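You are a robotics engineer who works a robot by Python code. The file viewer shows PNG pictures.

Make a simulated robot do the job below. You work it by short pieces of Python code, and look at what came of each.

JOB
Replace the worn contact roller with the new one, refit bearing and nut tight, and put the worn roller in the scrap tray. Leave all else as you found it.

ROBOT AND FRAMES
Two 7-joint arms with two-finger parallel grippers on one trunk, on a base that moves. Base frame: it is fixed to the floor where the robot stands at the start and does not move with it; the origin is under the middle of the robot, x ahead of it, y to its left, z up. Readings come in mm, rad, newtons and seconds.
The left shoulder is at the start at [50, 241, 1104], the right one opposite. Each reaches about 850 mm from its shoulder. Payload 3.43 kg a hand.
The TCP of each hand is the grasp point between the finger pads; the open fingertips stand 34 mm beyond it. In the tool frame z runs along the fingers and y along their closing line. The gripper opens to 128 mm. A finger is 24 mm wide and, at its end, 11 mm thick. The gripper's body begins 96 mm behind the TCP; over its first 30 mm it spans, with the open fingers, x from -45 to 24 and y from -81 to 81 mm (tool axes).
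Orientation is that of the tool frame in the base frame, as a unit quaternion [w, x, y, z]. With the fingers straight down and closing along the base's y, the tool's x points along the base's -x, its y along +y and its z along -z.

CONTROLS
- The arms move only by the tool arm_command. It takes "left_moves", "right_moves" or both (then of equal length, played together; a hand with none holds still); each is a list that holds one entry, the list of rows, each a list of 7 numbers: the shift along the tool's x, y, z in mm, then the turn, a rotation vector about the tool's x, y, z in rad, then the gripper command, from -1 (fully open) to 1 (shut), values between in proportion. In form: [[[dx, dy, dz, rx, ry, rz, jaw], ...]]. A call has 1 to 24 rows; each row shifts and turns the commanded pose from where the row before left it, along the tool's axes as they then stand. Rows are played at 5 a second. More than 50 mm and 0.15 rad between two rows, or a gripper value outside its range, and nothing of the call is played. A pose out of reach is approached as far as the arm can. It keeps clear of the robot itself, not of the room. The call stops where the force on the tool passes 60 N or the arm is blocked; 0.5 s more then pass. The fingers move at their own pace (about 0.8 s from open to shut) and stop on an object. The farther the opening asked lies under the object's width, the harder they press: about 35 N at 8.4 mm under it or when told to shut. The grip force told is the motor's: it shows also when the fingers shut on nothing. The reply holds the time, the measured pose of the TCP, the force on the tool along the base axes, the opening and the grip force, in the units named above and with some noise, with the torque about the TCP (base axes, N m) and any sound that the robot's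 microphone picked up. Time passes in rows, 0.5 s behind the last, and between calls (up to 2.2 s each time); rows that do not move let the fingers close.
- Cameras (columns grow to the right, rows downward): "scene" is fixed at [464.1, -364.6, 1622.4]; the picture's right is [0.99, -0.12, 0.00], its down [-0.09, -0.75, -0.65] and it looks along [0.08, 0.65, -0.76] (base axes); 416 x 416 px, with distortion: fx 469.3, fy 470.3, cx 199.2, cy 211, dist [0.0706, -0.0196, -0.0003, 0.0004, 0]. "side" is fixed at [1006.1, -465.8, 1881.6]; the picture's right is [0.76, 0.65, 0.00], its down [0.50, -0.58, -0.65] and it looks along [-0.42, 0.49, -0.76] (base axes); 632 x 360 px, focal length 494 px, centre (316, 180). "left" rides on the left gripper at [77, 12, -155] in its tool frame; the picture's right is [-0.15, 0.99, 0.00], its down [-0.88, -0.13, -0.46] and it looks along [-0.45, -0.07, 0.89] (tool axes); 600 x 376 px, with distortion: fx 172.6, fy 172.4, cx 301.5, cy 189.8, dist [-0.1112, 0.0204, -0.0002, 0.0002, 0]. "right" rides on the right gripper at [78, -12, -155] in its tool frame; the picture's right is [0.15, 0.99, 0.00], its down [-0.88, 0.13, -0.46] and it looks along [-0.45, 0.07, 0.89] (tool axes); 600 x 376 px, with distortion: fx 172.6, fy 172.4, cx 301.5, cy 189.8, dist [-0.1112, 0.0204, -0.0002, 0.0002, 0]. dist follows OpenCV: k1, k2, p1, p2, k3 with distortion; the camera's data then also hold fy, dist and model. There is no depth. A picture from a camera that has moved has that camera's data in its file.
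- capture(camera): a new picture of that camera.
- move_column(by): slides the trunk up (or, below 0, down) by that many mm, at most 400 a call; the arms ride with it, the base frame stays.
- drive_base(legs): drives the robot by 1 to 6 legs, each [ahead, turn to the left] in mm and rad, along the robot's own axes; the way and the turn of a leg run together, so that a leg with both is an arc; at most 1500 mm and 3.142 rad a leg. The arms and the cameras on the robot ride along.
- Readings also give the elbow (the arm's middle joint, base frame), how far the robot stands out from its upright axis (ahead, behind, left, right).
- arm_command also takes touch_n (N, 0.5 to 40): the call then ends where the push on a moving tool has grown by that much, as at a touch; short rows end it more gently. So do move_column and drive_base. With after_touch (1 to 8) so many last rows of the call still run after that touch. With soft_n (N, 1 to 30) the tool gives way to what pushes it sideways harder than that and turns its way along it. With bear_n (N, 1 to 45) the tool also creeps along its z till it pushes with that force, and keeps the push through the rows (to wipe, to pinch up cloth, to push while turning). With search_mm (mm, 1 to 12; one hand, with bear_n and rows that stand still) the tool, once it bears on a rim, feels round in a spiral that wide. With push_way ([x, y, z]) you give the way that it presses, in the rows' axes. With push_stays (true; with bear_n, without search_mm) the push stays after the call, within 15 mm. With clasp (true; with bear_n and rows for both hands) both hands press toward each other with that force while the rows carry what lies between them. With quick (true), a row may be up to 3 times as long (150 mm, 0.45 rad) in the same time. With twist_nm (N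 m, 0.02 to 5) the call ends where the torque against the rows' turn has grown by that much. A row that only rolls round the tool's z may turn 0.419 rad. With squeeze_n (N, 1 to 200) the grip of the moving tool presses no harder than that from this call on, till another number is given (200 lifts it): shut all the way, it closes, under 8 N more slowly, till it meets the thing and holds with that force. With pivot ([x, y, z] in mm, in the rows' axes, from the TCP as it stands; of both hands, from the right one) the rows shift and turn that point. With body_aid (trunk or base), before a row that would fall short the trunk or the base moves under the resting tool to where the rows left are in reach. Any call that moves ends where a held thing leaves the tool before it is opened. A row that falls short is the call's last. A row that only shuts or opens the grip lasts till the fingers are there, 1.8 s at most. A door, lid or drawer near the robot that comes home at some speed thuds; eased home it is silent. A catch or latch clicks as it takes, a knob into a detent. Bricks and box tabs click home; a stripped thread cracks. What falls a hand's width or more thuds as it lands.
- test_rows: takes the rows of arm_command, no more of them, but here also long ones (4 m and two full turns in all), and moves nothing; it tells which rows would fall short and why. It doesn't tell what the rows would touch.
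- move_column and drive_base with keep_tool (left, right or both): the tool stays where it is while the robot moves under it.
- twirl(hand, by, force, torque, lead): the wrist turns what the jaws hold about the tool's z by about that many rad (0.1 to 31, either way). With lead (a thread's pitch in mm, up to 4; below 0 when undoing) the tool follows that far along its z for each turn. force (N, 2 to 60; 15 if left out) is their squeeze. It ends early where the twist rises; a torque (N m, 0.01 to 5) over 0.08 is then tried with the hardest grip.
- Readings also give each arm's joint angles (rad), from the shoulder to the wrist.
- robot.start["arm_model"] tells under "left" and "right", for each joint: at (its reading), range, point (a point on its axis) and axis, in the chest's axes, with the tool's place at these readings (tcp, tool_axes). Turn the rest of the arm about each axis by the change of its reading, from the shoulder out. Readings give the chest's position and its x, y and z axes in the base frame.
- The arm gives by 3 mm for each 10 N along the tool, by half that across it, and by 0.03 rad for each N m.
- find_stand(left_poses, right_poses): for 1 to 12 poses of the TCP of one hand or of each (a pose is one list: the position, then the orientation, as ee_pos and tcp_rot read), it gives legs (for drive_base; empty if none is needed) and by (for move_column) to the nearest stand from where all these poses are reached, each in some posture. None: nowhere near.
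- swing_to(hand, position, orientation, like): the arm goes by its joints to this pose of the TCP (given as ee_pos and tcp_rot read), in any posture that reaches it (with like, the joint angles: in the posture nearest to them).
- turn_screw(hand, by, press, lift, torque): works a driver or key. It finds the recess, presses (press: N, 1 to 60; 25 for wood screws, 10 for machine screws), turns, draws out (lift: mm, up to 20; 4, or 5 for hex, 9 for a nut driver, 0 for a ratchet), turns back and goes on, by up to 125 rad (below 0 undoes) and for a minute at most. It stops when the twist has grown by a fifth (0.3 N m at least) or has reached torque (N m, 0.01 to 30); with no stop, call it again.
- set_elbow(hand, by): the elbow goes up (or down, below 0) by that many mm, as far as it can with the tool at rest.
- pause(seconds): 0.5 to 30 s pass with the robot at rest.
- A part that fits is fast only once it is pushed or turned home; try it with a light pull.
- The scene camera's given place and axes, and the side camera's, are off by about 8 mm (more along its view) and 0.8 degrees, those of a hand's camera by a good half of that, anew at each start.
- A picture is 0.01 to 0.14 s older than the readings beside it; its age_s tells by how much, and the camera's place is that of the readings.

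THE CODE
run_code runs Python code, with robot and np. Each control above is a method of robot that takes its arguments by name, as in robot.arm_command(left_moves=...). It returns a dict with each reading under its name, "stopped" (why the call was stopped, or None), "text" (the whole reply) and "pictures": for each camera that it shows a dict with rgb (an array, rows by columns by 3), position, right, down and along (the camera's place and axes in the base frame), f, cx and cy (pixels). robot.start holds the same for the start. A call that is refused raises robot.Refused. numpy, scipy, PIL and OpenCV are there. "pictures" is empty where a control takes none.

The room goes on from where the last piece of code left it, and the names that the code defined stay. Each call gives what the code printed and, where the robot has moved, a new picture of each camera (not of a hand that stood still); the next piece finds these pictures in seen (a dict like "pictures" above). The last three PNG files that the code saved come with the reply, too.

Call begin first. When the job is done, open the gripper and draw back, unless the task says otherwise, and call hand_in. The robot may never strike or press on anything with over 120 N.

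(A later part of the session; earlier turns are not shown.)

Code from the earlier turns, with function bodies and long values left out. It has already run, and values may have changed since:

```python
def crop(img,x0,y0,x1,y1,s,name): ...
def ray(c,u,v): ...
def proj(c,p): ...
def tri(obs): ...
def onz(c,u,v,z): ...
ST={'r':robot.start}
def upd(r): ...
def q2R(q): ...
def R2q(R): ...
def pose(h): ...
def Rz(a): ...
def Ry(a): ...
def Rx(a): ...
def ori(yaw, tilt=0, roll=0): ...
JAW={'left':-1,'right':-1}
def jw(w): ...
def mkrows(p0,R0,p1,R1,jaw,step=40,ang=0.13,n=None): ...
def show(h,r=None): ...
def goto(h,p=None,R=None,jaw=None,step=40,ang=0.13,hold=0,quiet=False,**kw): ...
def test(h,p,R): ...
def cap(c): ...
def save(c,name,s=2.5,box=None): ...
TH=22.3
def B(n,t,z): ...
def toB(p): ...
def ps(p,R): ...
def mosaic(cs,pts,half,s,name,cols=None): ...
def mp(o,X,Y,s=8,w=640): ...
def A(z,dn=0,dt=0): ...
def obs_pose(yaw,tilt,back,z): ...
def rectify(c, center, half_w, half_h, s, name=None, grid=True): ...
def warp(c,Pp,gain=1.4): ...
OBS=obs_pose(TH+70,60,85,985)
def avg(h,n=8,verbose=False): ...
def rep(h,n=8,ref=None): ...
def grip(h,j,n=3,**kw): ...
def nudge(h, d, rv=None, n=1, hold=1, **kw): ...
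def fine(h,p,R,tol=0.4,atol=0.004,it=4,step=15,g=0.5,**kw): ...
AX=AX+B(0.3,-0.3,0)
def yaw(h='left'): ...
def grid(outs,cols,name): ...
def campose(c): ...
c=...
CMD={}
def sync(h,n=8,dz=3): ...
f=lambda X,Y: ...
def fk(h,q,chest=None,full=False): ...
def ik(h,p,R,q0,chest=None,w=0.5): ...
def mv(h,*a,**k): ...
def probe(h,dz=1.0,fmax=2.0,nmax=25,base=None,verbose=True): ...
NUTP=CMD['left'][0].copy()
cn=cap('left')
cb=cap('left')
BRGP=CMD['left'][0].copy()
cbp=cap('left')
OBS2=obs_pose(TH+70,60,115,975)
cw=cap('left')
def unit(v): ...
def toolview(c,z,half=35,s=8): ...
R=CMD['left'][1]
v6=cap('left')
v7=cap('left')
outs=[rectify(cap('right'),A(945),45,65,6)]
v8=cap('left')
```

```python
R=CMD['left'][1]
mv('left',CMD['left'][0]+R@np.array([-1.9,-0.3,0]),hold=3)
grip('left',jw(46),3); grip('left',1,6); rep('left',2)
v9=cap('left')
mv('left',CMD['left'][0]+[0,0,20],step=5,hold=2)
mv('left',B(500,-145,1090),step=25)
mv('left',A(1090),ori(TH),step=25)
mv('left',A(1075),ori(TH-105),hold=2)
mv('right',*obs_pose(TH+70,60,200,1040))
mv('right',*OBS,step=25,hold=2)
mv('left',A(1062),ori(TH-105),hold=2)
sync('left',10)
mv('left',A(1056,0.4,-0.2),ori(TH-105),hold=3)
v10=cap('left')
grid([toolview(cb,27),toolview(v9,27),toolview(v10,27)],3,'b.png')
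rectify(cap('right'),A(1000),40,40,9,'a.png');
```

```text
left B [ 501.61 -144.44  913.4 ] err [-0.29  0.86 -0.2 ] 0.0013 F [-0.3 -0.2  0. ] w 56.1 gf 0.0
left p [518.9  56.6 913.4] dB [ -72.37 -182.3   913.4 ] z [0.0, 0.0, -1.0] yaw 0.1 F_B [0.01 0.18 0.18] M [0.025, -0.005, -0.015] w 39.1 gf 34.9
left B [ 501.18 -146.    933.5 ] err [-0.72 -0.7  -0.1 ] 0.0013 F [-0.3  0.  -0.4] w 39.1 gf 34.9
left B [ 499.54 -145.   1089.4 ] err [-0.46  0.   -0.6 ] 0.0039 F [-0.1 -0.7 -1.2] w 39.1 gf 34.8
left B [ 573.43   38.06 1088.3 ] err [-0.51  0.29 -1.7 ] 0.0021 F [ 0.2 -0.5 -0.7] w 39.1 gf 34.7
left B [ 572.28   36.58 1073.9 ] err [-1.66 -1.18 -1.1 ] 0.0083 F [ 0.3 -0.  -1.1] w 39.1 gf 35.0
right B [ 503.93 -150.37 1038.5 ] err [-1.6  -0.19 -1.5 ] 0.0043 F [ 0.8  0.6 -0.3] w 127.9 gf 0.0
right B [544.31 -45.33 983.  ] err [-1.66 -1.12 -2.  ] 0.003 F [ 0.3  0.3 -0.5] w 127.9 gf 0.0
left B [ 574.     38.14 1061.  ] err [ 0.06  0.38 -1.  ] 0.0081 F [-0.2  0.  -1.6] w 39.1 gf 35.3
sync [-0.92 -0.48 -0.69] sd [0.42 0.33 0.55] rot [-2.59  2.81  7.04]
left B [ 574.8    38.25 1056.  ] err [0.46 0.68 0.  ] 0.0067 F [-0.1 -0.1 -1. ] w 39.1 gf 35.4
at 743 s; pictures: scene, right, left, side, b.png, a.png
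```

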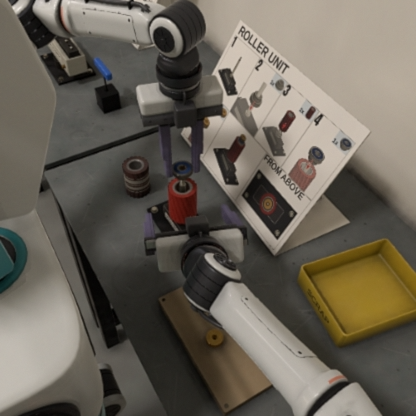

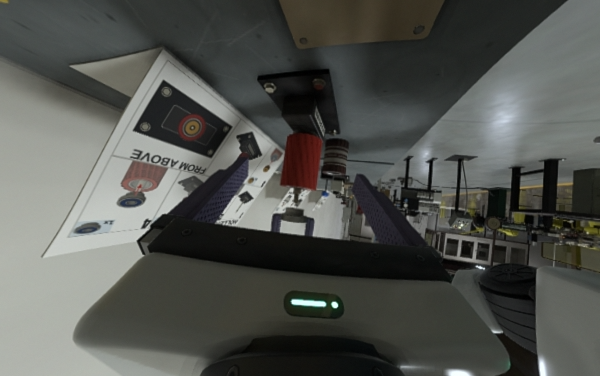

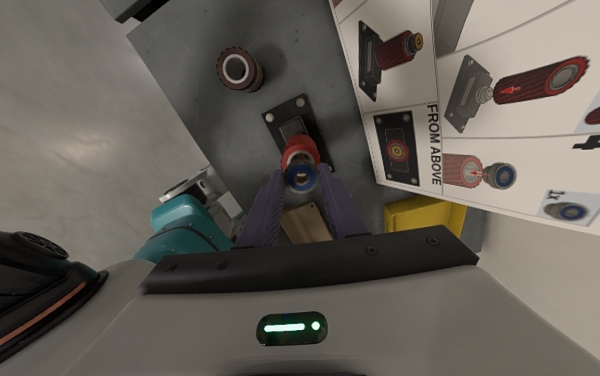

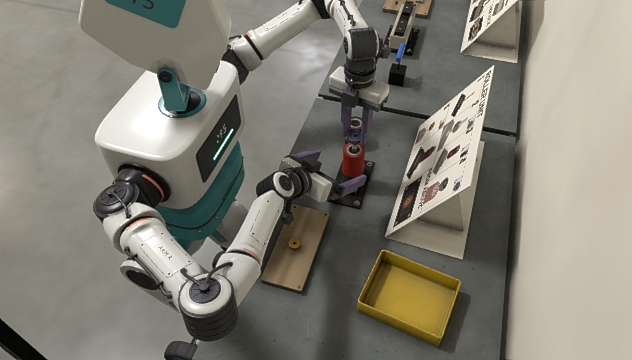

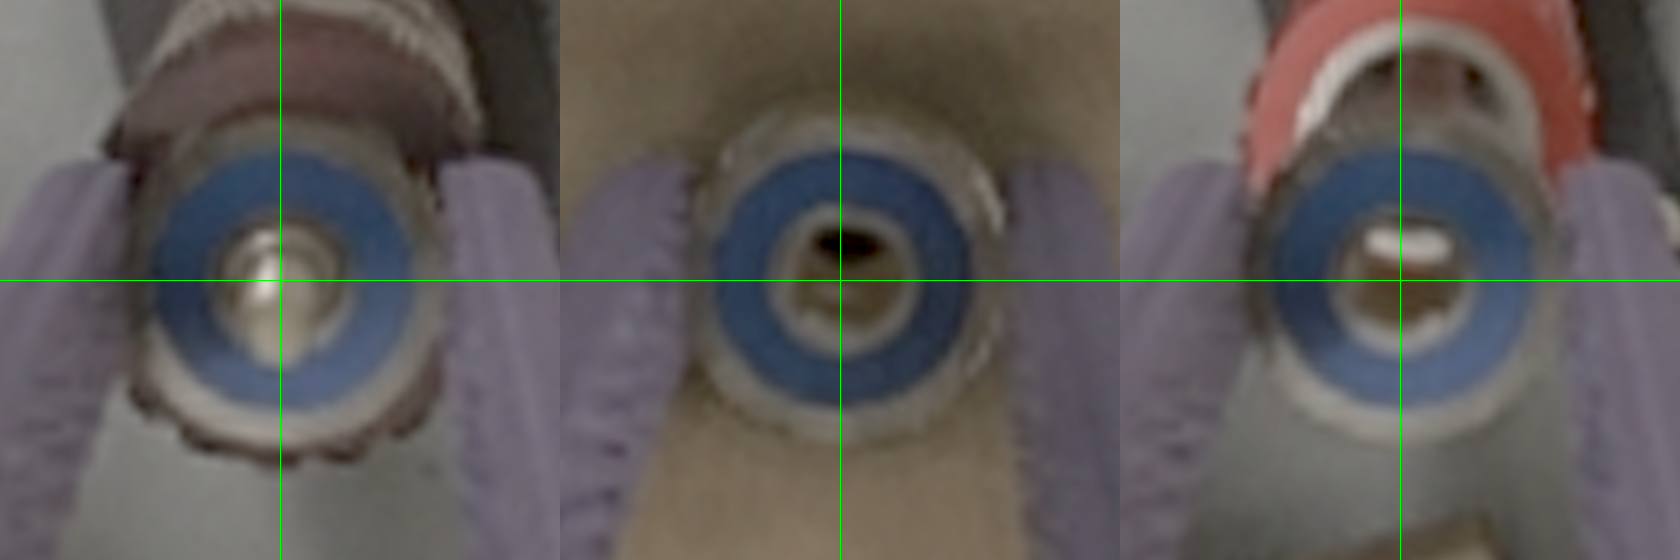

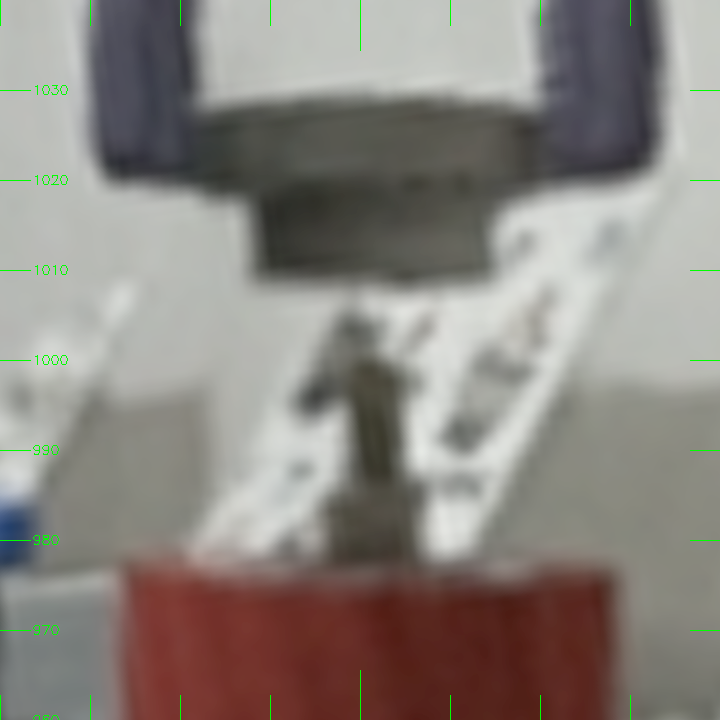

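```python
mv('left',A(1050,0.4,-0.3),step=3,hold=1)
ok=probe('left',2.0,1.5,7)
if not ok: ok=probe('left',1.0,2.5,27)
rectify(cap('right'),A(1000),40,40,9,'a.png')
grid([toolview(cb,27),toolview(cap('left'),27)],2,'b.png')
```

```text
left B [ 574.62   38.86 1048.9 ] err [ 0.28  1.4  -1.1 ] 0.007 F [ 0.1  0.3 -1. ] w 39.1 gf 34.4
1048.0 [ 575.16   38.32 1047.1 ] [-0.3 -0.1 -1.4]
1046.0 [ 574.05   37.47 1046.4 ] [ 0.1 -0.2 -1.1]
1044.0 [ 574.19   38.07 1043.4 ] [ 0.1  0.5 -1.3]
1042.0 [ 574.34   37.9  1041.9 ] [ 0.1 -0.3 -1.3]
1040.0 [ 574.42   38.62 1039.6 ] [-0.  -0.  -0.8]
1038.0 [ 573.87   38.09 1037.8 ] [-0.4  0.2 -0.8]
1036.0 [ 574.31   37.05 1035.8 ] [ 0.1  0.3 -0.9]
1035.0 [ 572.53   37.45 1034.5 ] [-0.   0.1 -0.9]
1034.0 [ 574.87   39.19 1034.6 ] [ 0.1  0.3 -0.8]
1033.0 [ 574.12   37.12 1033.8 ] [-0.1  0.  -1.1]
1032.0 [ 575.24   37.74 1032.1 ] [-0.1  0.  -0.9]
1031.0 [ 573.7   37.4 1030.7] [-0.2  0.3 -1.2]
1030.0 [ 573.7   37.4 1030.2] [ 0.2  0.1 -1.2]
1029.0 [ 573.69   38.16 1027.9 ] [ 0.2 -0.1 -1. ]
1028.0 [ 573.69   38.16 1027.5 ] [-0.5 -0.3 -1.4]
1027.0 [ 573.04   38.43 1026.5 ] [-0.2  0.  -1.3]
1026.0 [ 573.04   38.43 1026.1 ] [-0.1  0.1 -1.1]
1025.0 [ 574.2    37.31 1025.1 ] [-0.2 -0.1 -1.2]
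1024.0 [ 574.2    37.31 1024.8 ] [-0.1 -0.1 -1.2]
1023.0 [ 575.     39.25 1023.1 ] [-0.3  0.2 -0.8]
1022.0 [ 573.91   38.18 1021.3 ] [ 0.  -0.1 -0.7]
1021.0 [ 574.18   37.53 1021.6 ] [-0.6  0.  -1. ]
1020.0 [ 574.18   37.53 1021.1 ] [-0.1 -0.2 -0.8]
1019.0 [ 574.56   38.45 1019.6 ] [-0.1 -0.6 -0.4]
1018.0 [ 573.48   37.93 1017.4 ] [ 0.1 -0.  -0.8]
1017.0 [ 574.05   37.47 1015.8 ] [-0.3 -0.1 -0.8]
1016.0 [ 573.96   37.51 1015.5 ] [-0.1 -0.2 -0.6]
1015.0 [ 574.33   37.36 1013.6 ] [-0.4  0.  -0.3]
1014.0 [ 574.33   37.36 1013.6 ] [0.3 0.2 2.2]
1013.0 [ 574.33   37.36 1013.6 ] [0.3 0.1 2.1]
1012.0 [ 574.29   37.27 1013.6 ] [ 0.8 -0.   4.8]
at 772 s; pictures: scene, left, side, a.png, b.png
```

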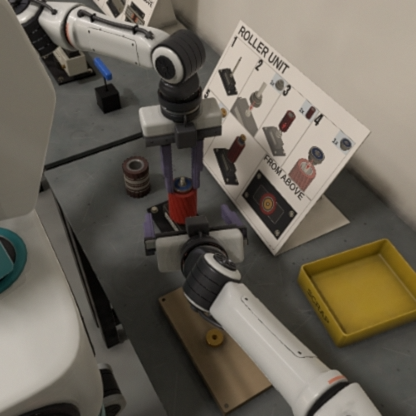

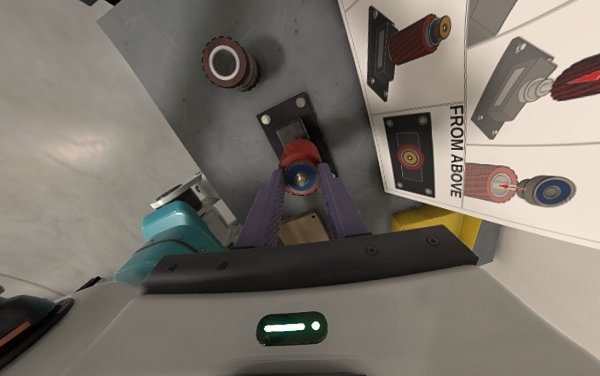

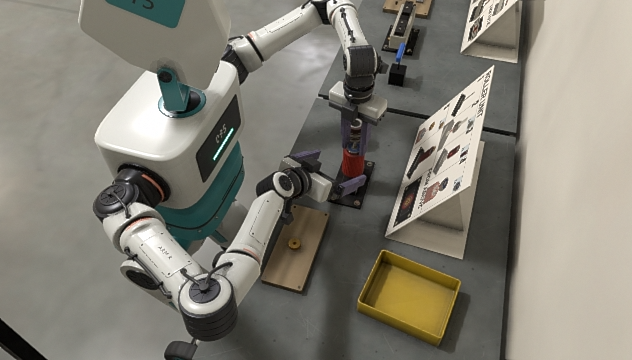

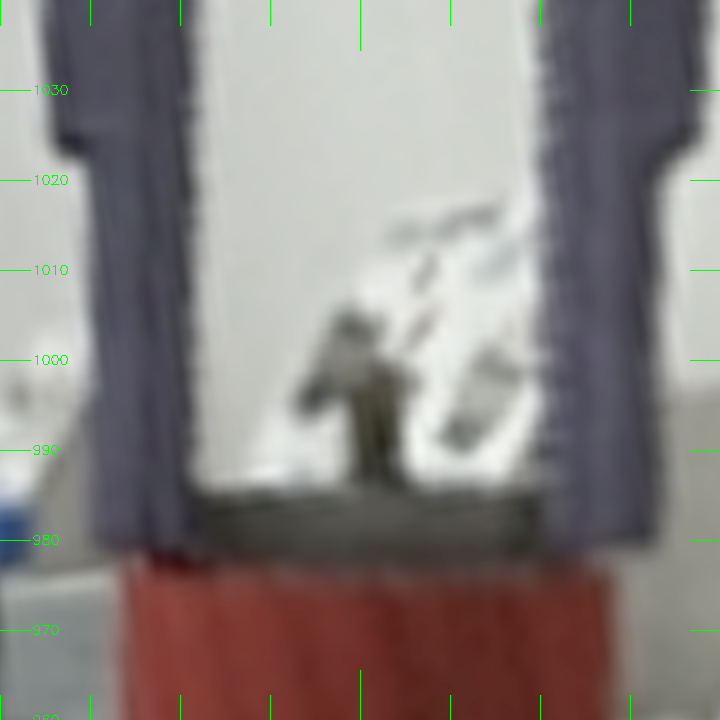

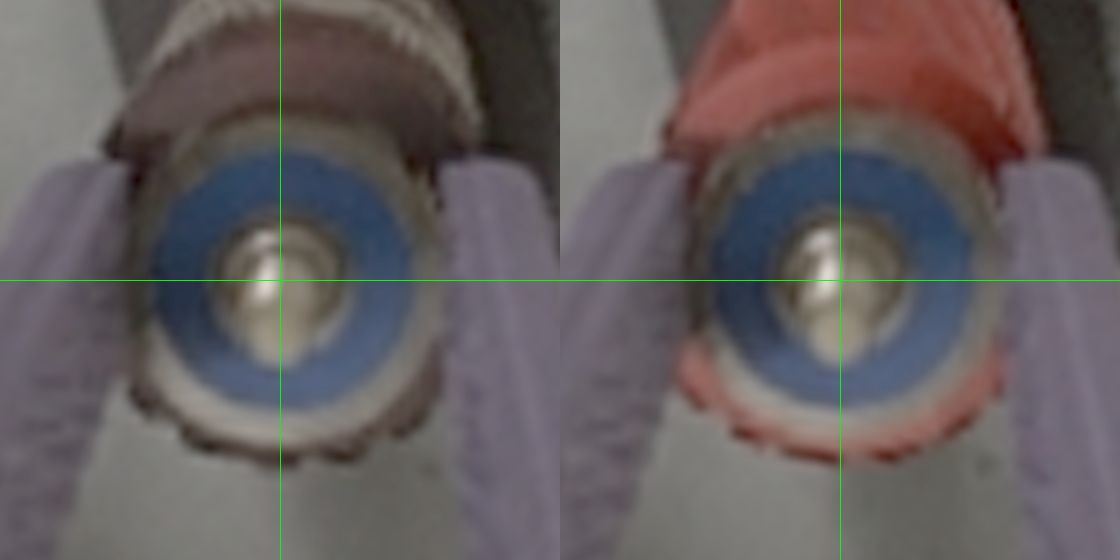

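```python
mv('left',A(1014.3,0.4,-0.3),hold=2)
grip('left',jw(45),3); grip('left',jw(52),3)
mv('left',A(1080),step=10)
rectify(cap('right'),A(1000),40,40,9,'a.png')
mv('right',*obs_pose(TH+70,60,200,1050))
mv('right',B(560,-520,1100),ori(TH))
mv('left',A(1080),ori(TH),jaw=jw(48))
mv('left',B(500,-215,1080),ori(TH))
mv('left',NUTP+[0,0,35],ori(TH),step=25,hold=3)
sync('left',6)
mv('left',NUTP+[0,0,3.5],ori(TH),step=6,hold=3,touch_n=4)
v11=cap('left')
grid([toolview(c,18.5,25,10),toolview(cn,19.5,25,10),toolview(v11,23,25,10)],3,'b.png')
```

```text
left B [ 574.33   37.36 1013.6 ] err [-0.01 -0.1  -0.7 ] 0.007 F [ 0.4 -0.2 -0.2] w 39.1 gf 34.8
left B [ 573.33   38.09 1079.8 ] err [-0.61  0.33 -0.2 ] 0.007 F [-0.2 -0.5 -0.6] w 51.9 gf 0.0
right B [ 504.71 -150.04 1048.  ] err [-0.82  0.14 -2.  ] 0.0018 F [-0.1 -0.3  1.3] w 127.9 gf 0.1
right B [ 558.08 -520.38 1099.2 ] err [-1.92 -0.38 -0.8 ] 0.006 F [-0.2 -0.9  0.4] w 127.9 gf 0.1
left B [ 573.7    37.94 1079.8 ] err [-0.24  0.18 -0.2 ] 0.0057 F [-0.2 -0.6 -0.7] w 48.2 gf 0.0
left B [ 497.42 -215.25 1080.  ] err [-2.58 -0.25  0.  ] 0.0064 F [ 0.1  0.8 -0.5] w 48.2 gf 0.1
left B [ 497.02 -214.65  936.6 ] err [-2.93  0.23 -1.  ] 0.0064 F [ 0.1 -0.1 -0.2] w 48.2 gf 0.0
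sync [-1.32  0.52  0.2 ] sd [0.59 0.69 0.61] rot [ 0.77 -3.92 -5.  ]
left B [ 499.86 -215.38  905.  ] err [-0.1 -0.5 -1.1] 0.0064 F [-0.   0.4 -0.1] w 48.2 gf 0.1
at 795 s; pictures: scene, right, left, side, a.png, b.png
```

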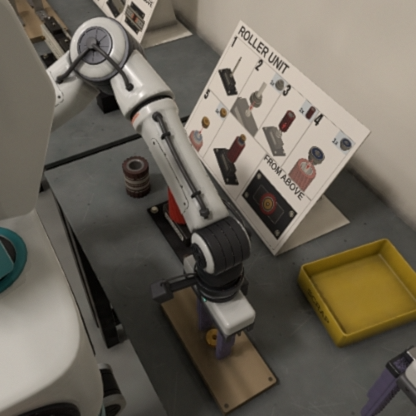

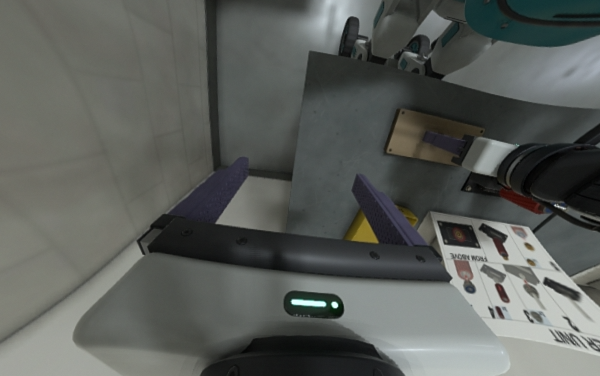

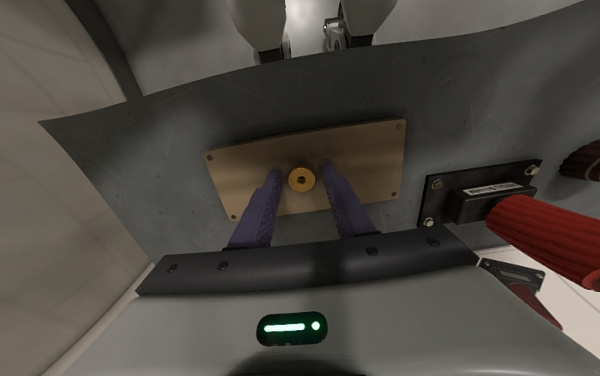

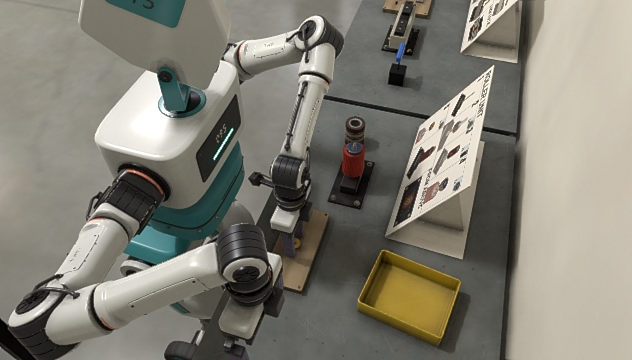

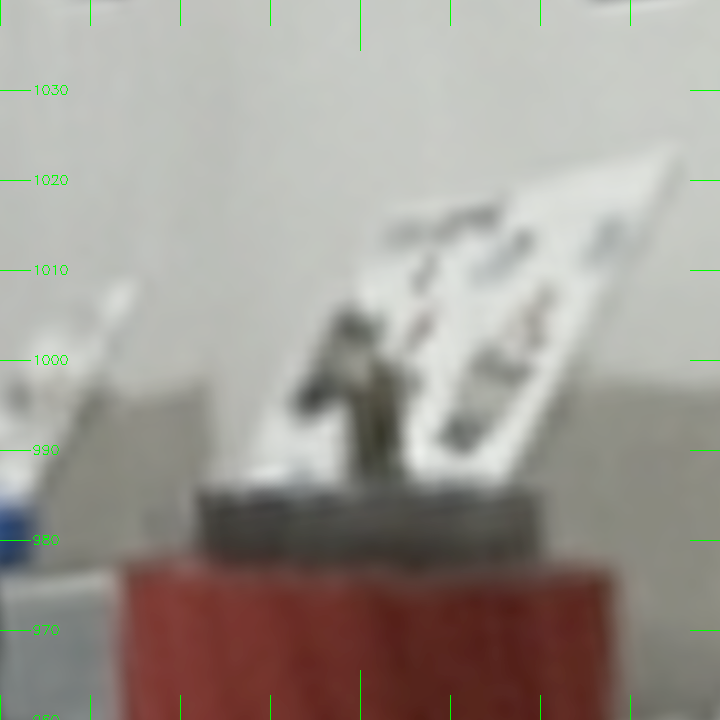

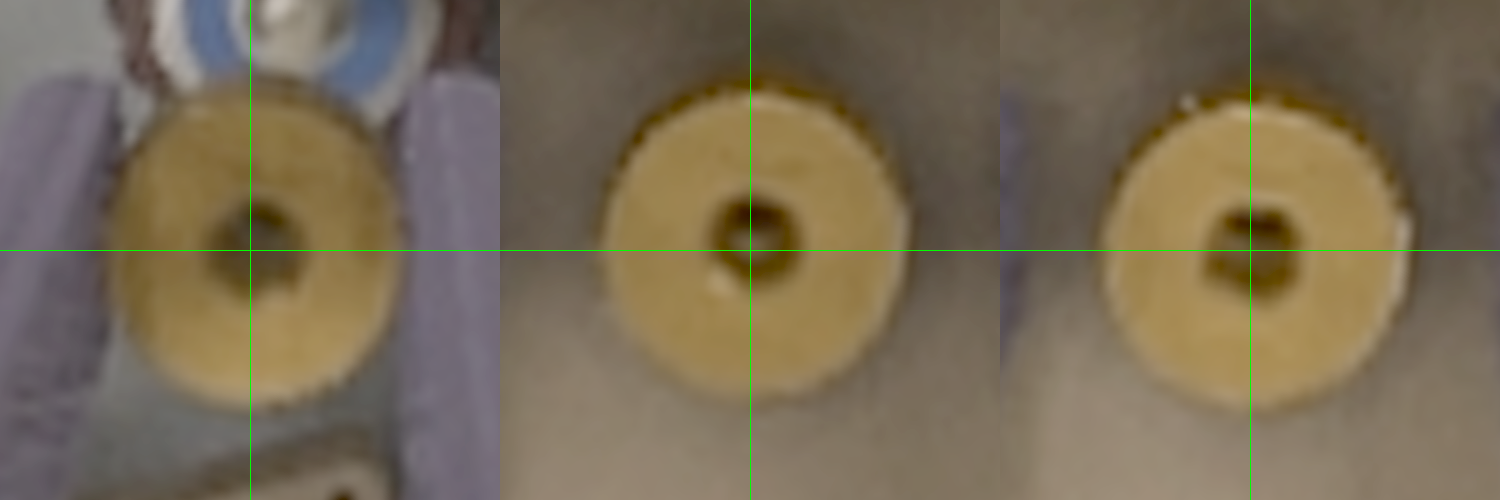

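```python
R=CMD['left'][1]
mv('left',CMD['left'][0]+R@np.array([-0.5,0,0]),hold=3)
grip('left',jw(36),3); grip('left',1,6); rep('left',2)
v12=cap('left')
mv('left',CMD['left'][0]+[0,0,20],step=5,hold=2)
mv('left',B(500,-215,1080),step=25)
mv('left',A(1080),ori(TH),step=25)
mv('left',A(1065),ori(TH-105),hold=2)
mv('right',*obs_pose(TH+70,60,200,1040))
mv('right',*OBS,step=25,hold=2)
mv('left',A(1050),ori(TH-105),hold=2,step=5)
sync('left',10)
mv('left',A(1043,0.4,-0.3),ori(TH-105),hold=3,step=3)
v13=cap('left')
grid([toolview(c,18.5,25,10),toolview(v12,23,25,10),toolview(v13,23,25,10)],3,'b.png')
rectify(cap('right'),A(1000),40,40,9,'a.png');
```

```text
left B [ 500.06 -215.68  905.9 ] err [-0.4 -0.8 -0.2] 0.0064 F [ 0.2 -0.1  0.1] w 48.2 gf 0.0
left p [544.4  -9.9 905.8] dB [ -74.01 -253.5   905.8 ] z [0.0039, 0.0008, -1.0] yaw 0.3 F_B [ 0.31 -0.13  0.04] M [-0.03, -0.01, 0.005] w 28.2 gf 34.8
left B [ 499.28 -215.47  926.1 ] err [-1.17 -0.59  0.  ] 0.0066 F [ 0.4  0.3 -0.3] w 28.2 gf 34.5
left B [ 499.03 -214.5  1079.8 ] err [-0.97  0.5  -0.2 ] 0.0066 F [-0.6 -0.2 -0.5] w 28.2 gf 35.0
left B [ 572.69   36.52 1079.5 ] err [-1.25 -1.24 -0.5 ] 0.0057 F [ 0.2 -1.1 -0.7] w 28.2 gf 34.9
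left B [ 572.69   38.36 1065.1 ] err [-1.25  0.59  0.1 ] 0.0051 F [-0.1  0.1 -0.9] w 28.2 gf 35.1
right B [ 504.67 -151.21 1037.6 ] err [-0.87 -1.03 -2.4 ] 0.0064 F [ 0.   0.5 -0.2] w 127.9 gf 0.1
right B [545.43 -44.17 984.5 ] err [-0.54  0.04 -0.5 ] 0.0057 F [0.4 0.8 0.1] w 127.9 gf 0.0
left B [ 572.59   37.86 1049.1 ] err [-1.35  0.09 -0.9 ] 0.0051 F [ 0.1  0.3 -1. ] w 28.2 gf 34.6
sync [-0.43  0.14 -0.35] sd [0.45 0.65 0.48] rot [ 0.27  2.43 -4.25]
left B [ 574.71   37.75 1043.2 ] err [0.37 0.28 0.2 ] 0.0058 F [-0.  -0.1 -0.8] w 28.2 gf 35.1
at 823 s; pictures: scene, right, left, side, b.png, a.png
```

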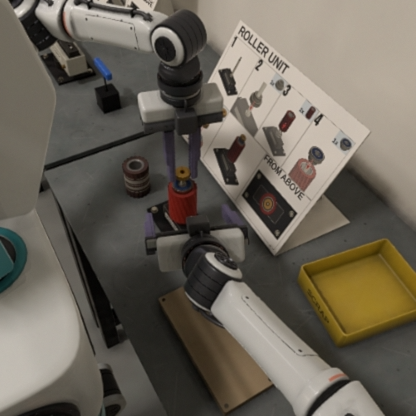

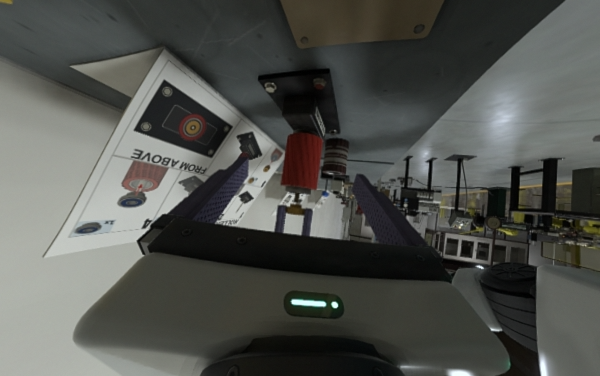

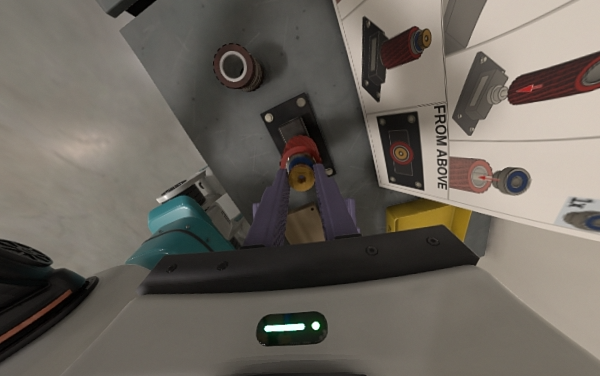

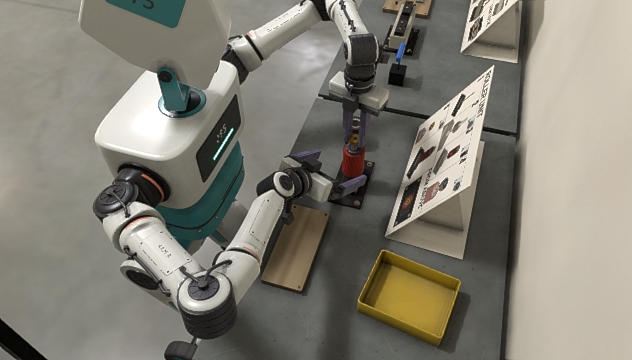

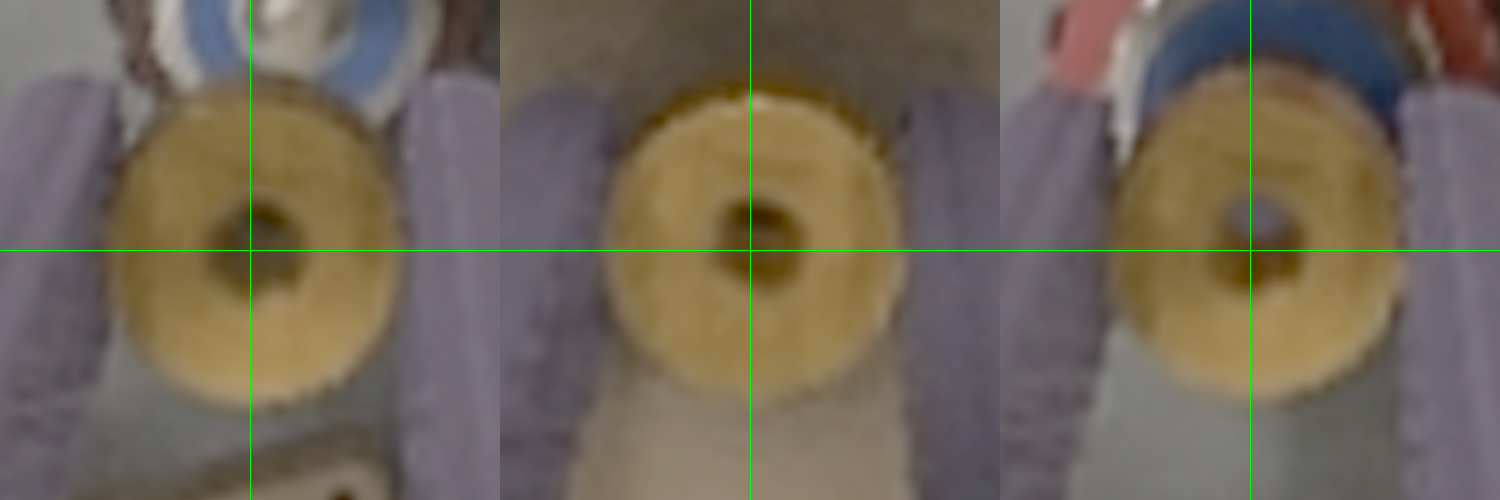

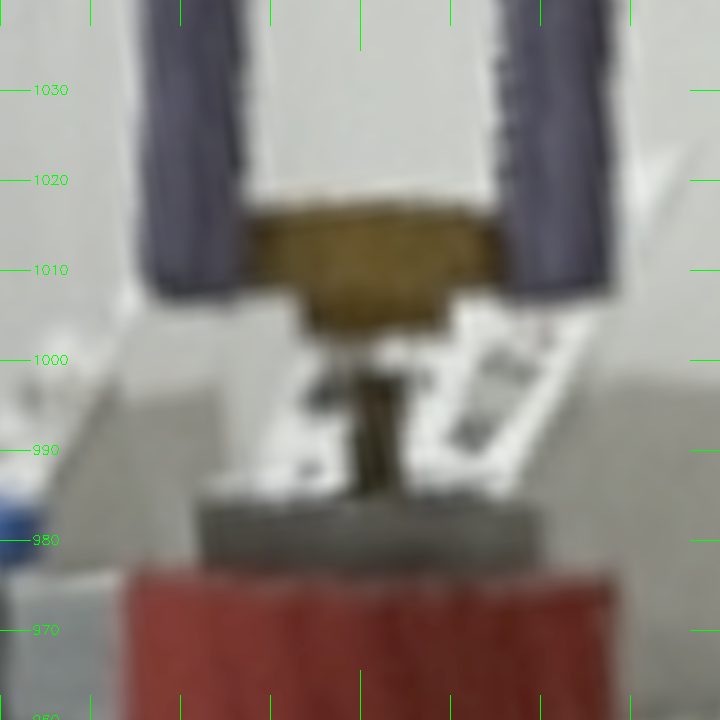

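```python
ok=probe('left',1.0,2.0,15)
rectify(cap('right'),A(1000),40,40,9,'a.png')
grid([toolview(cap('left'),23,25,10)],1,'b.png')
```

```text
1042.0 [ 574.78   37.39 1041.8 ] [ 0.4 -0.2 -0.7]
1041.0 [ 574.54   38.14 1040.9 ] [-0.3  0.3 -0.8]
1040.0 [ 574.24   37.4  1039.8 ] [ 0.   0.1 -0.8]
1039.0 [ 574.85   37.58 1037.9 ] [-0.2  0.  -0.7]
1038.0 [ 575.13   37.47 1038.5 ] [ 0.1 -0.2 -0.8]
1037.0 [ 575.17   37.56 1038.2 ] [-0.   0.1 -0.8]
1036.0 [ 574.49   36.43 1036.8 ] [ 0.2  0.3 -0.6]
1035.0 [ 575.09   36.83 1036.  ] [-0.1  0.2 -0.5]
1034.0 [ 573.92   37.42 1033.9 ] [ 0.6 -0.3 -0.6]
1033.0 [ 573.08   38.52 1032.3 ] [ 1.  -0.6 -2.4]
1032.0 [ 572.93   38.69 1032.3 ] [-0.2  0.3 -0.9]
1031.0 [ 572.93   38.69 1032.2 ] [0.3 0.5 2.3]
at 834 s; pictures: scene, left, side, a.png, b.png
```

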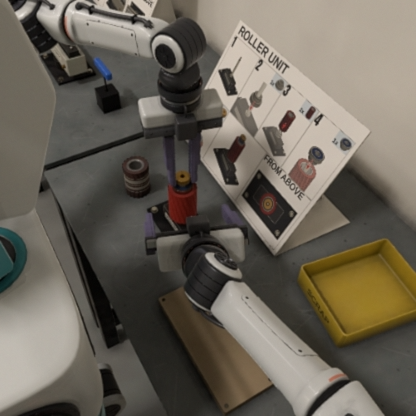

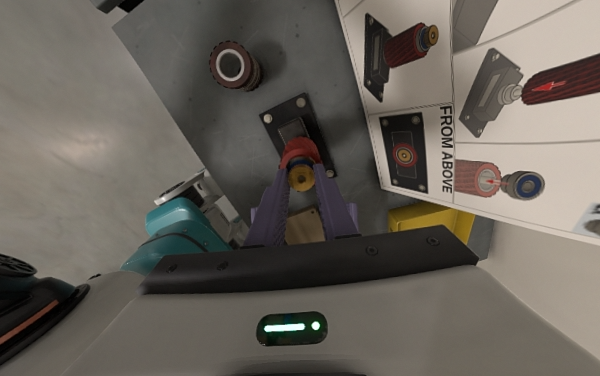

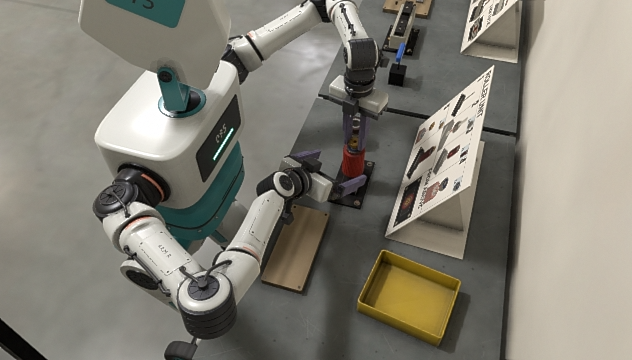

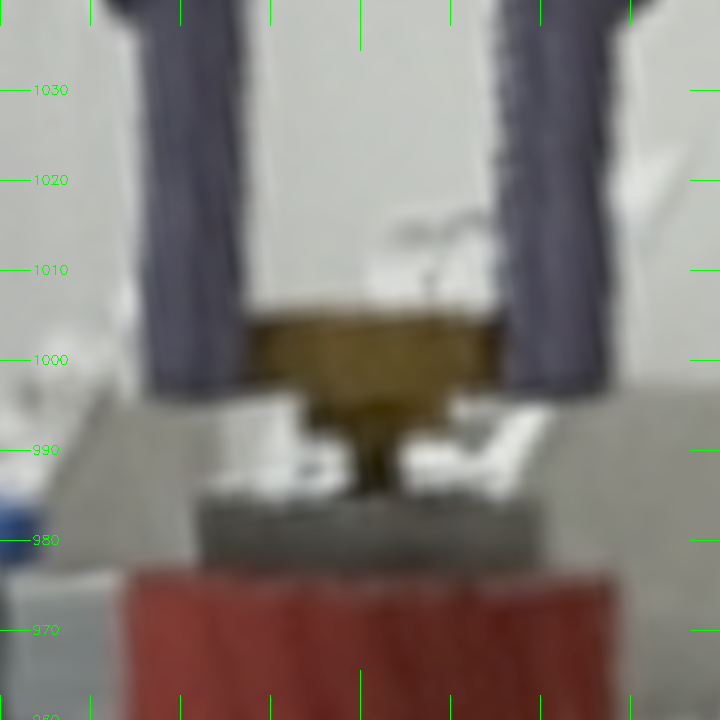

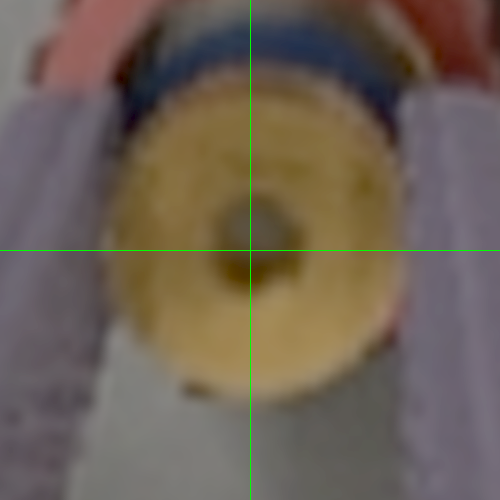

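```python
def turn(h,deg,n,pitch=1.25,hold=2,**kw):
    p0,R0=CMD[h]
    rows=[[0,0,pitch*deg/360/n,0,0,np.radians(deg)/n,JAW[h]]]*n+[[0,0,0,0,0,0,JAW[h]]]*hold
    r=upd(robot.arm_command(**{h+'_moves':[rows]},**kw))
    if r['stopped'] or 'out of reach' in r['text']:
        CMD[h]=pose(h); print('STOP',r['stopped'],[l for l in r['text'].split('\n') if 'out of reach' in l])
    else: CMD[h]=(p0+R0[:,2]*pitch*deg/360,R0@Rz(deg))
    extra=[l for l in r['text'].split('\n') if any(k in l.lower() for k in ('sound','heard','click','crack'))]
    print(yaw(h),toB(pose(h)[0]-AX),'F',np.round(toB(np.array(r.get(h+'_mean force',r[h+'_ft_force']))),1),'M',r[h+'_moment'],r[h+'_gripper_width'],extra)
    return r
for i in range(4):
    r=turn('left',20,3,twist_nm=0.15)
    if r['stopped']: break
print([l for l in r['text'].split('\n') if 'allow' in l],r['left_joint angles'])
```

```text
-124.8 [  -0.95    0.8  1032.2 ] F [0.8 0.7 2.4] M [0.01, 0.01, -0.02] 28.2 []
-144.9 [  -0.92    0.89 1032.2 ] F [-0.   0.1  0.6] M [-0.01, 0.02, 0.01] 28.2 []
-164.6 [  -0.92    0.89 1032.1 ] F [-0.2  0.  -0.2] M [0.0, -0.03, 0.04] 28.2 []
174.9 [  -0.92    0.89 1032.  ] F [ 0.5  1.3 -0. ] M [0.01, 0.06, -0.02] 28.2 []
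["left joints allow a turn about the tool's z of: [0.873, -5.411]"] [1.957, 0.742, -1.532, 1.841, 1.932, -1.775, -2.086]
at 839 s; pictures: scene, left, side
```

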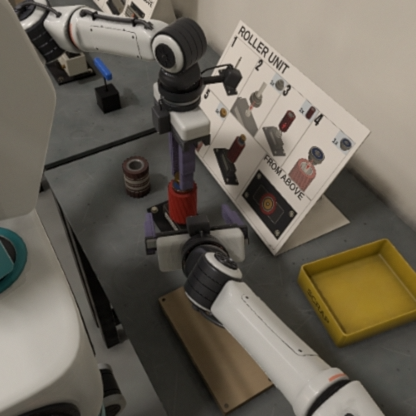

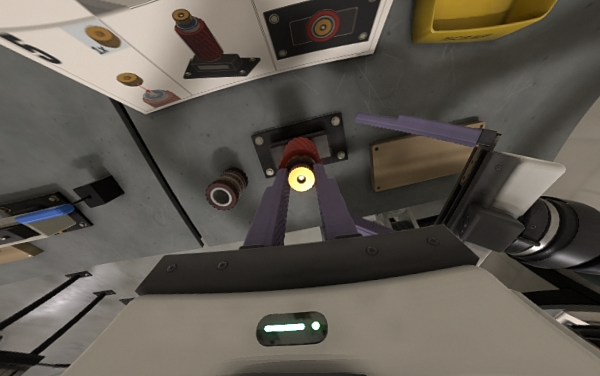

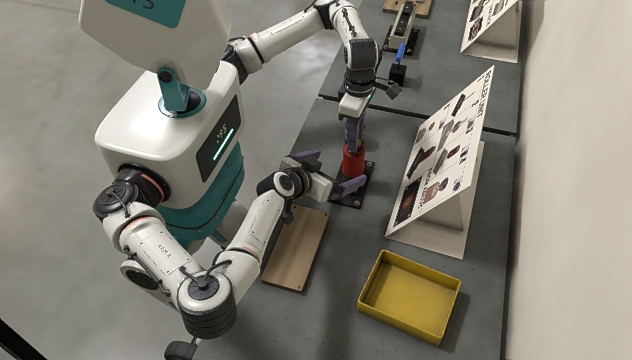

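```python
total=80
def regrip(deg_back,dz=0):
    grip('left',jw(40),4)
    p0,R0=CMD['left']
    turn('left',-deg_back,int(np.ceil(deg_back/16)),pitch=0,hold=1)
    if dz: mv('left',CMD['left'][0]+[0,0,dz],hold=1,quiet=True)
    grip('left',1,6)
outs=[]
for k in range(3):
    regrip(240,-1.0 if k==0 else 0)
    r=turn('left',240,20,twist_nm=0.12)
    if r['stopped']: break
    total+=240
    outs.append(rectify(cap('right'),A(1000),40,30,6))
print(total); grid(outs,3,'a.png')
```

```text
55.4 [   1.06   -0.35 1031.4 ] F [ 0.1 -0.7 -0.4] M [0.01, 0.02, 0.01] 40.2 []
174.7 [   0.89   -0.5  1028.8 ] F [ 2.8  0.3 -0.2] M [-0.01, -0.02, 0.03] 28.1 []
55.4 [  -0.08   -1.29 1030.1 ] F [-0.3 -0.5  1. ] M [0.02, -0.01, -0.02] 40.1 []
174.8 [   0.7     0.87 1029.5 ] F [ 2.5  1.1 -0.2] M [0.04, 0.04, 0.06] 28.2 []
55.1 [   0.64   -1.37 1030.8 ] F [-0.2  0.3 -0.4] M [0.03, 0.02, 0.0] 40.3 []
174.8 [   0.85   -0.59 1029.1 ] F [3.2 1.8 0.5] M [0.03, -0.01, 0.03] 28.1 []
800
at 873 s; pictures: scene, side, a.png
```

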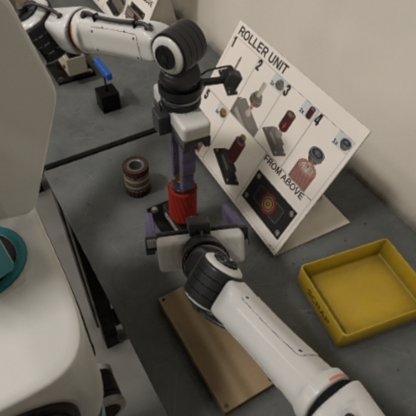

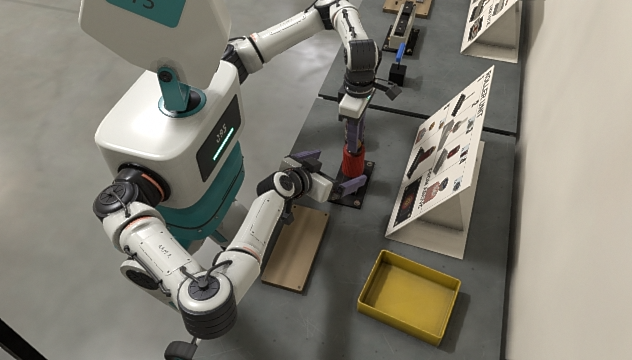

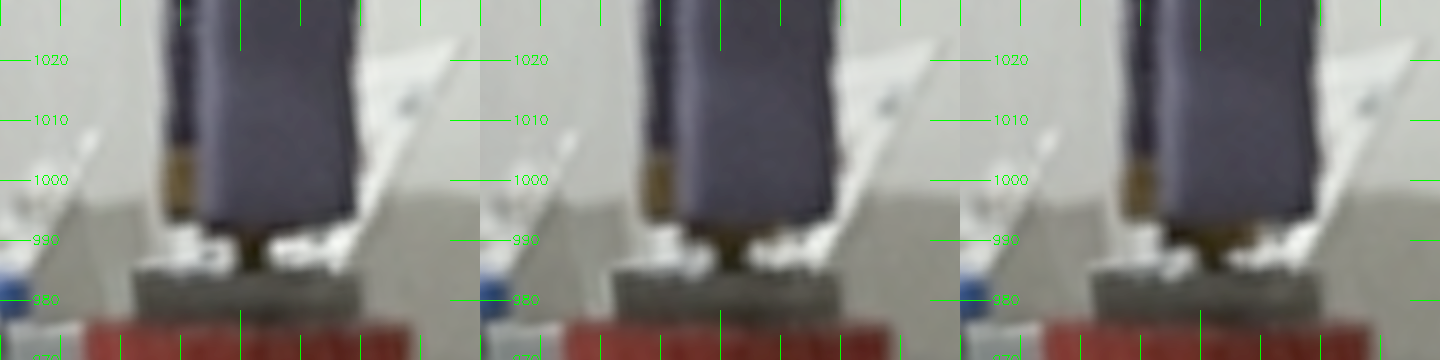

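```python
outs=[]
for k in range(6):
    grip('left',jw(40),4)
    turn('left',-240,15,pitch=0,hold=1)
    sync('left',4,dz=2.5)
    mv('left',A(max(1027.5-0.7*k,1025),0.5,-0.2),ori(TH+55),hold=2,quiet=True)
    grip('left',1,6)
    r=turn('left',240,20,pitch=1.0,twist_nm=0.12)
    outs.append(rectify(cap('right'),A(1000),40,30,6))
    if r['stopped']: break
    total+=240
print(total); grid(outs,3,'a.png')
```

```text
55.1 [   0.12    0.79 1030.  ] F [-0.  -0.9 -0.6] M [0.0, 0.01, 0.02] 40.3 []
sync [-0.3  -0.42  2.7 ] sd [0.48 0.54 0.22] rot [ 3.75 -4.69 -0.91]
175.4 [   0.42   -1.39 1027.9 ] F [-0.1 -0.8 -0.2] M [0.04, -0.02, -0.04] 28.2 []
55.5 [   0.44    0.77 1029.  ] F [0.  0.3 0. ] M [0.03, -0.03, -0.03] 40.1 []
sync [0.48 0.64 0.59] sd [1.34 0.45 0.51] rot [-7.11  3.28  5.57]
174.7 [   0.74   -0.33 1026.5 ] F [ 2.3 -1.3 -0.3] M [0.05, 0.04, 0.02] 28.0 []
55.0 [  -0.14   -1.7  1027.  ] F [-0.1  0.  -0.1] M [0.02, 0.0, -0.02] 40.3 []
sync [-0.31  0.09  1.42] sd [0.72 0.49 0.63] rot [ 6.09  3.59 -4.42]
STOP stopped in row 15 (left hand): the torque grew by the amount asked; the commanded pose is now the measured one []
-107.5 [   2.25   -0.62 1025.  ] F [-0.4 -1.1  1.2] M [0.06, 0.02, -0.25] 28.0 []
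1280
at 917 s; pictures: scene, left, side, a.png
```

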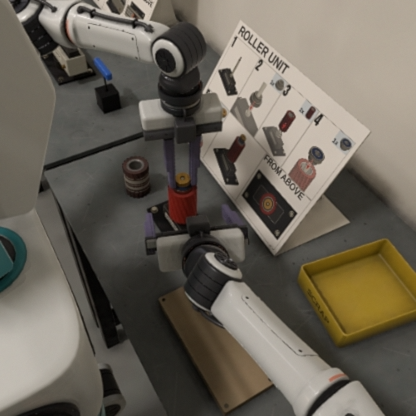

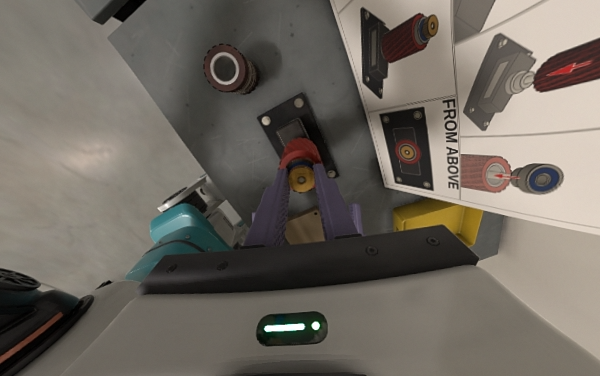

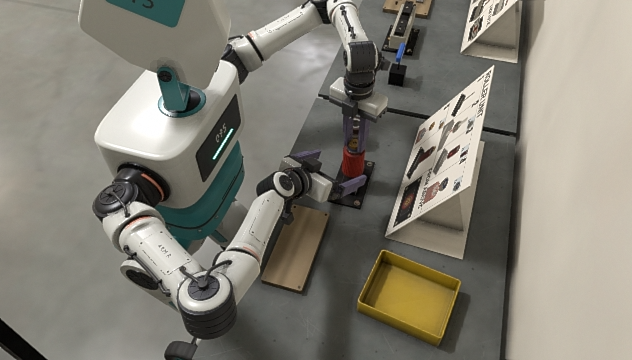

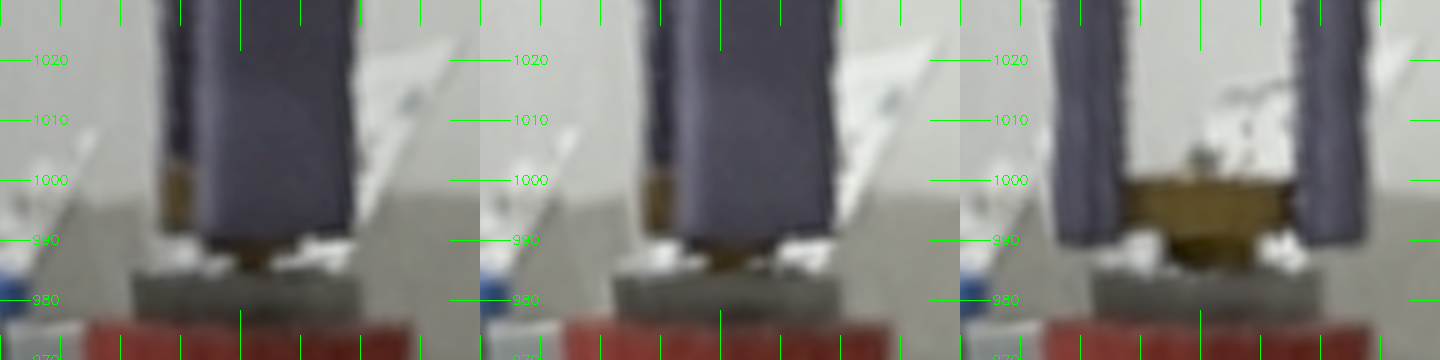

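```python
for i in range(16):
    r=turn('left',2.5,1,pitch=0,hold=2)
    ms=[r['left_moment'][2]]+[upd(robot.pause(seconds=0.5))['left_moment'][2] for _ in range(2)]
    print('   Mz',np.round(np.mean(ms),3))
    if r['stopped'] or np.mean(ms)>0.42: break
```

```text
-108.6 [   2.25   -0.62 1025.  ] F [-0.5 -0.3  0.1] M [-0.02, 0.01, 0.28] 28.0 []
   Mz 0.277
-111.2 [   2.38   -0.57 1025.  ] F [-0.  -0.1  0. ] M [-0.01, 0.03, 0.32] 28.0 []
   Mz 0.297
-113.7 [   2.38   -0.57 1025.  ] F [-0.4 -0.2  0.2] M [0.03, -0.01, 0.28] 28.0 []
   Mz 0.287
-116.3 [   2.38   -0.57 1025.  ] F [-0.2 -0.   0.4] M [0.01, 0.0, 0.27] 28.0 []
   Mz 0.277
-118.6 [   2.38   -0.57 1025.  ] F [ 0.  -0.4  0.3] M [-0.01, 0.0, 0.42] 28.0 []
   Mz 0.41
-121.1 [   2.41   -0.48 1025.  ] F [0.1 0.1 0.3] M [-0.04, -0.03, 0.43] 28.4 []
   Mz 0.447
at 927 s; pictures: scene, left, side
```

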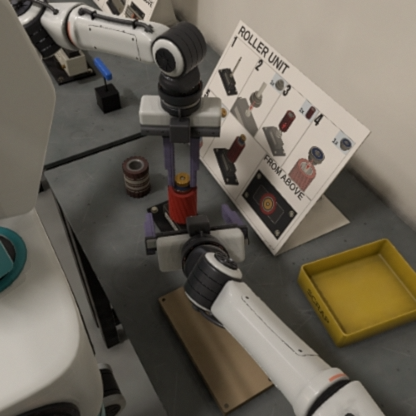

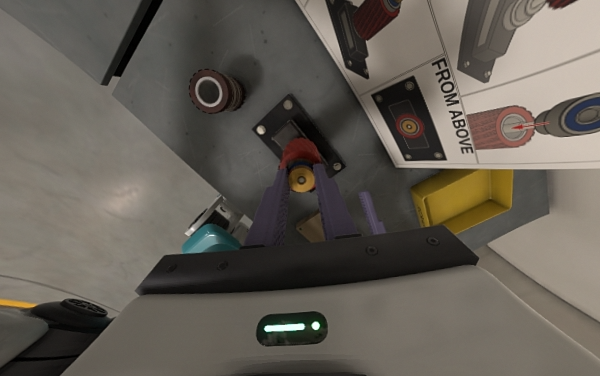

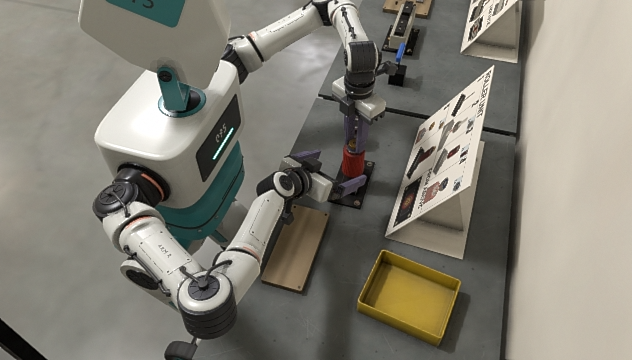

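```python
for i in range(6):
    r=turn('left',2.5,1,pitch=0,hold=2)
    ms=[r['left_moment'][2]]+[upd(robot.pause(seconds=0.5))['left_moment'][2] for _ in range(2)]
    print('   Mz',np.round(np.mean(ms),3))
    if r['stopped'] or np.mean(ms)>0.58: break
print(ST['r']['text'].split('chest axes')[1])
```

```text
-123.5 [   2.58   -0.33 1025.  ] F [-0.3 -0.2  0.2] M [-0.03, 0.0, 0.43] 28.6 []
   Mz 0.407
-126.1 [   2.71   -0.28 1025.  ] F [-0.4  0.   0.4] M [-0.01, 0.0, 0.32] 28.2 []
   Mz 0.327
-128.6 [   2.51   -0.52 1025.  ] F [0.5 1.5 0.2] M [0.05, -0.01, 0.27] 28.2 []
   Mz 0.267
-131.1 [   2.22   -0.94 1025.  ] F [-0.6 -0.4 -0.4] M [0.0, 0.04, 0.23] 28.2 []
   Mz 0.247
-133.7 [   2.47   -0.61 1025.  ] F [-0.2 -0.1  0.1] M [-0.01, -0.02, 0.21] 28.6 []
   Mz 0.213
-136.2 [   2.6    -0.55 1025.  ] F [ 0.1  0.3 -0. ] M [0.03, -0.01, 0.24] 28.5 []
   Mz 0.203
: [[0.925, 0.38, 0.0], [-0.38, 0.925, 0.0], [0.0, 0.0, 1.0]]
at 937 s; pictures: scene, left, side
```

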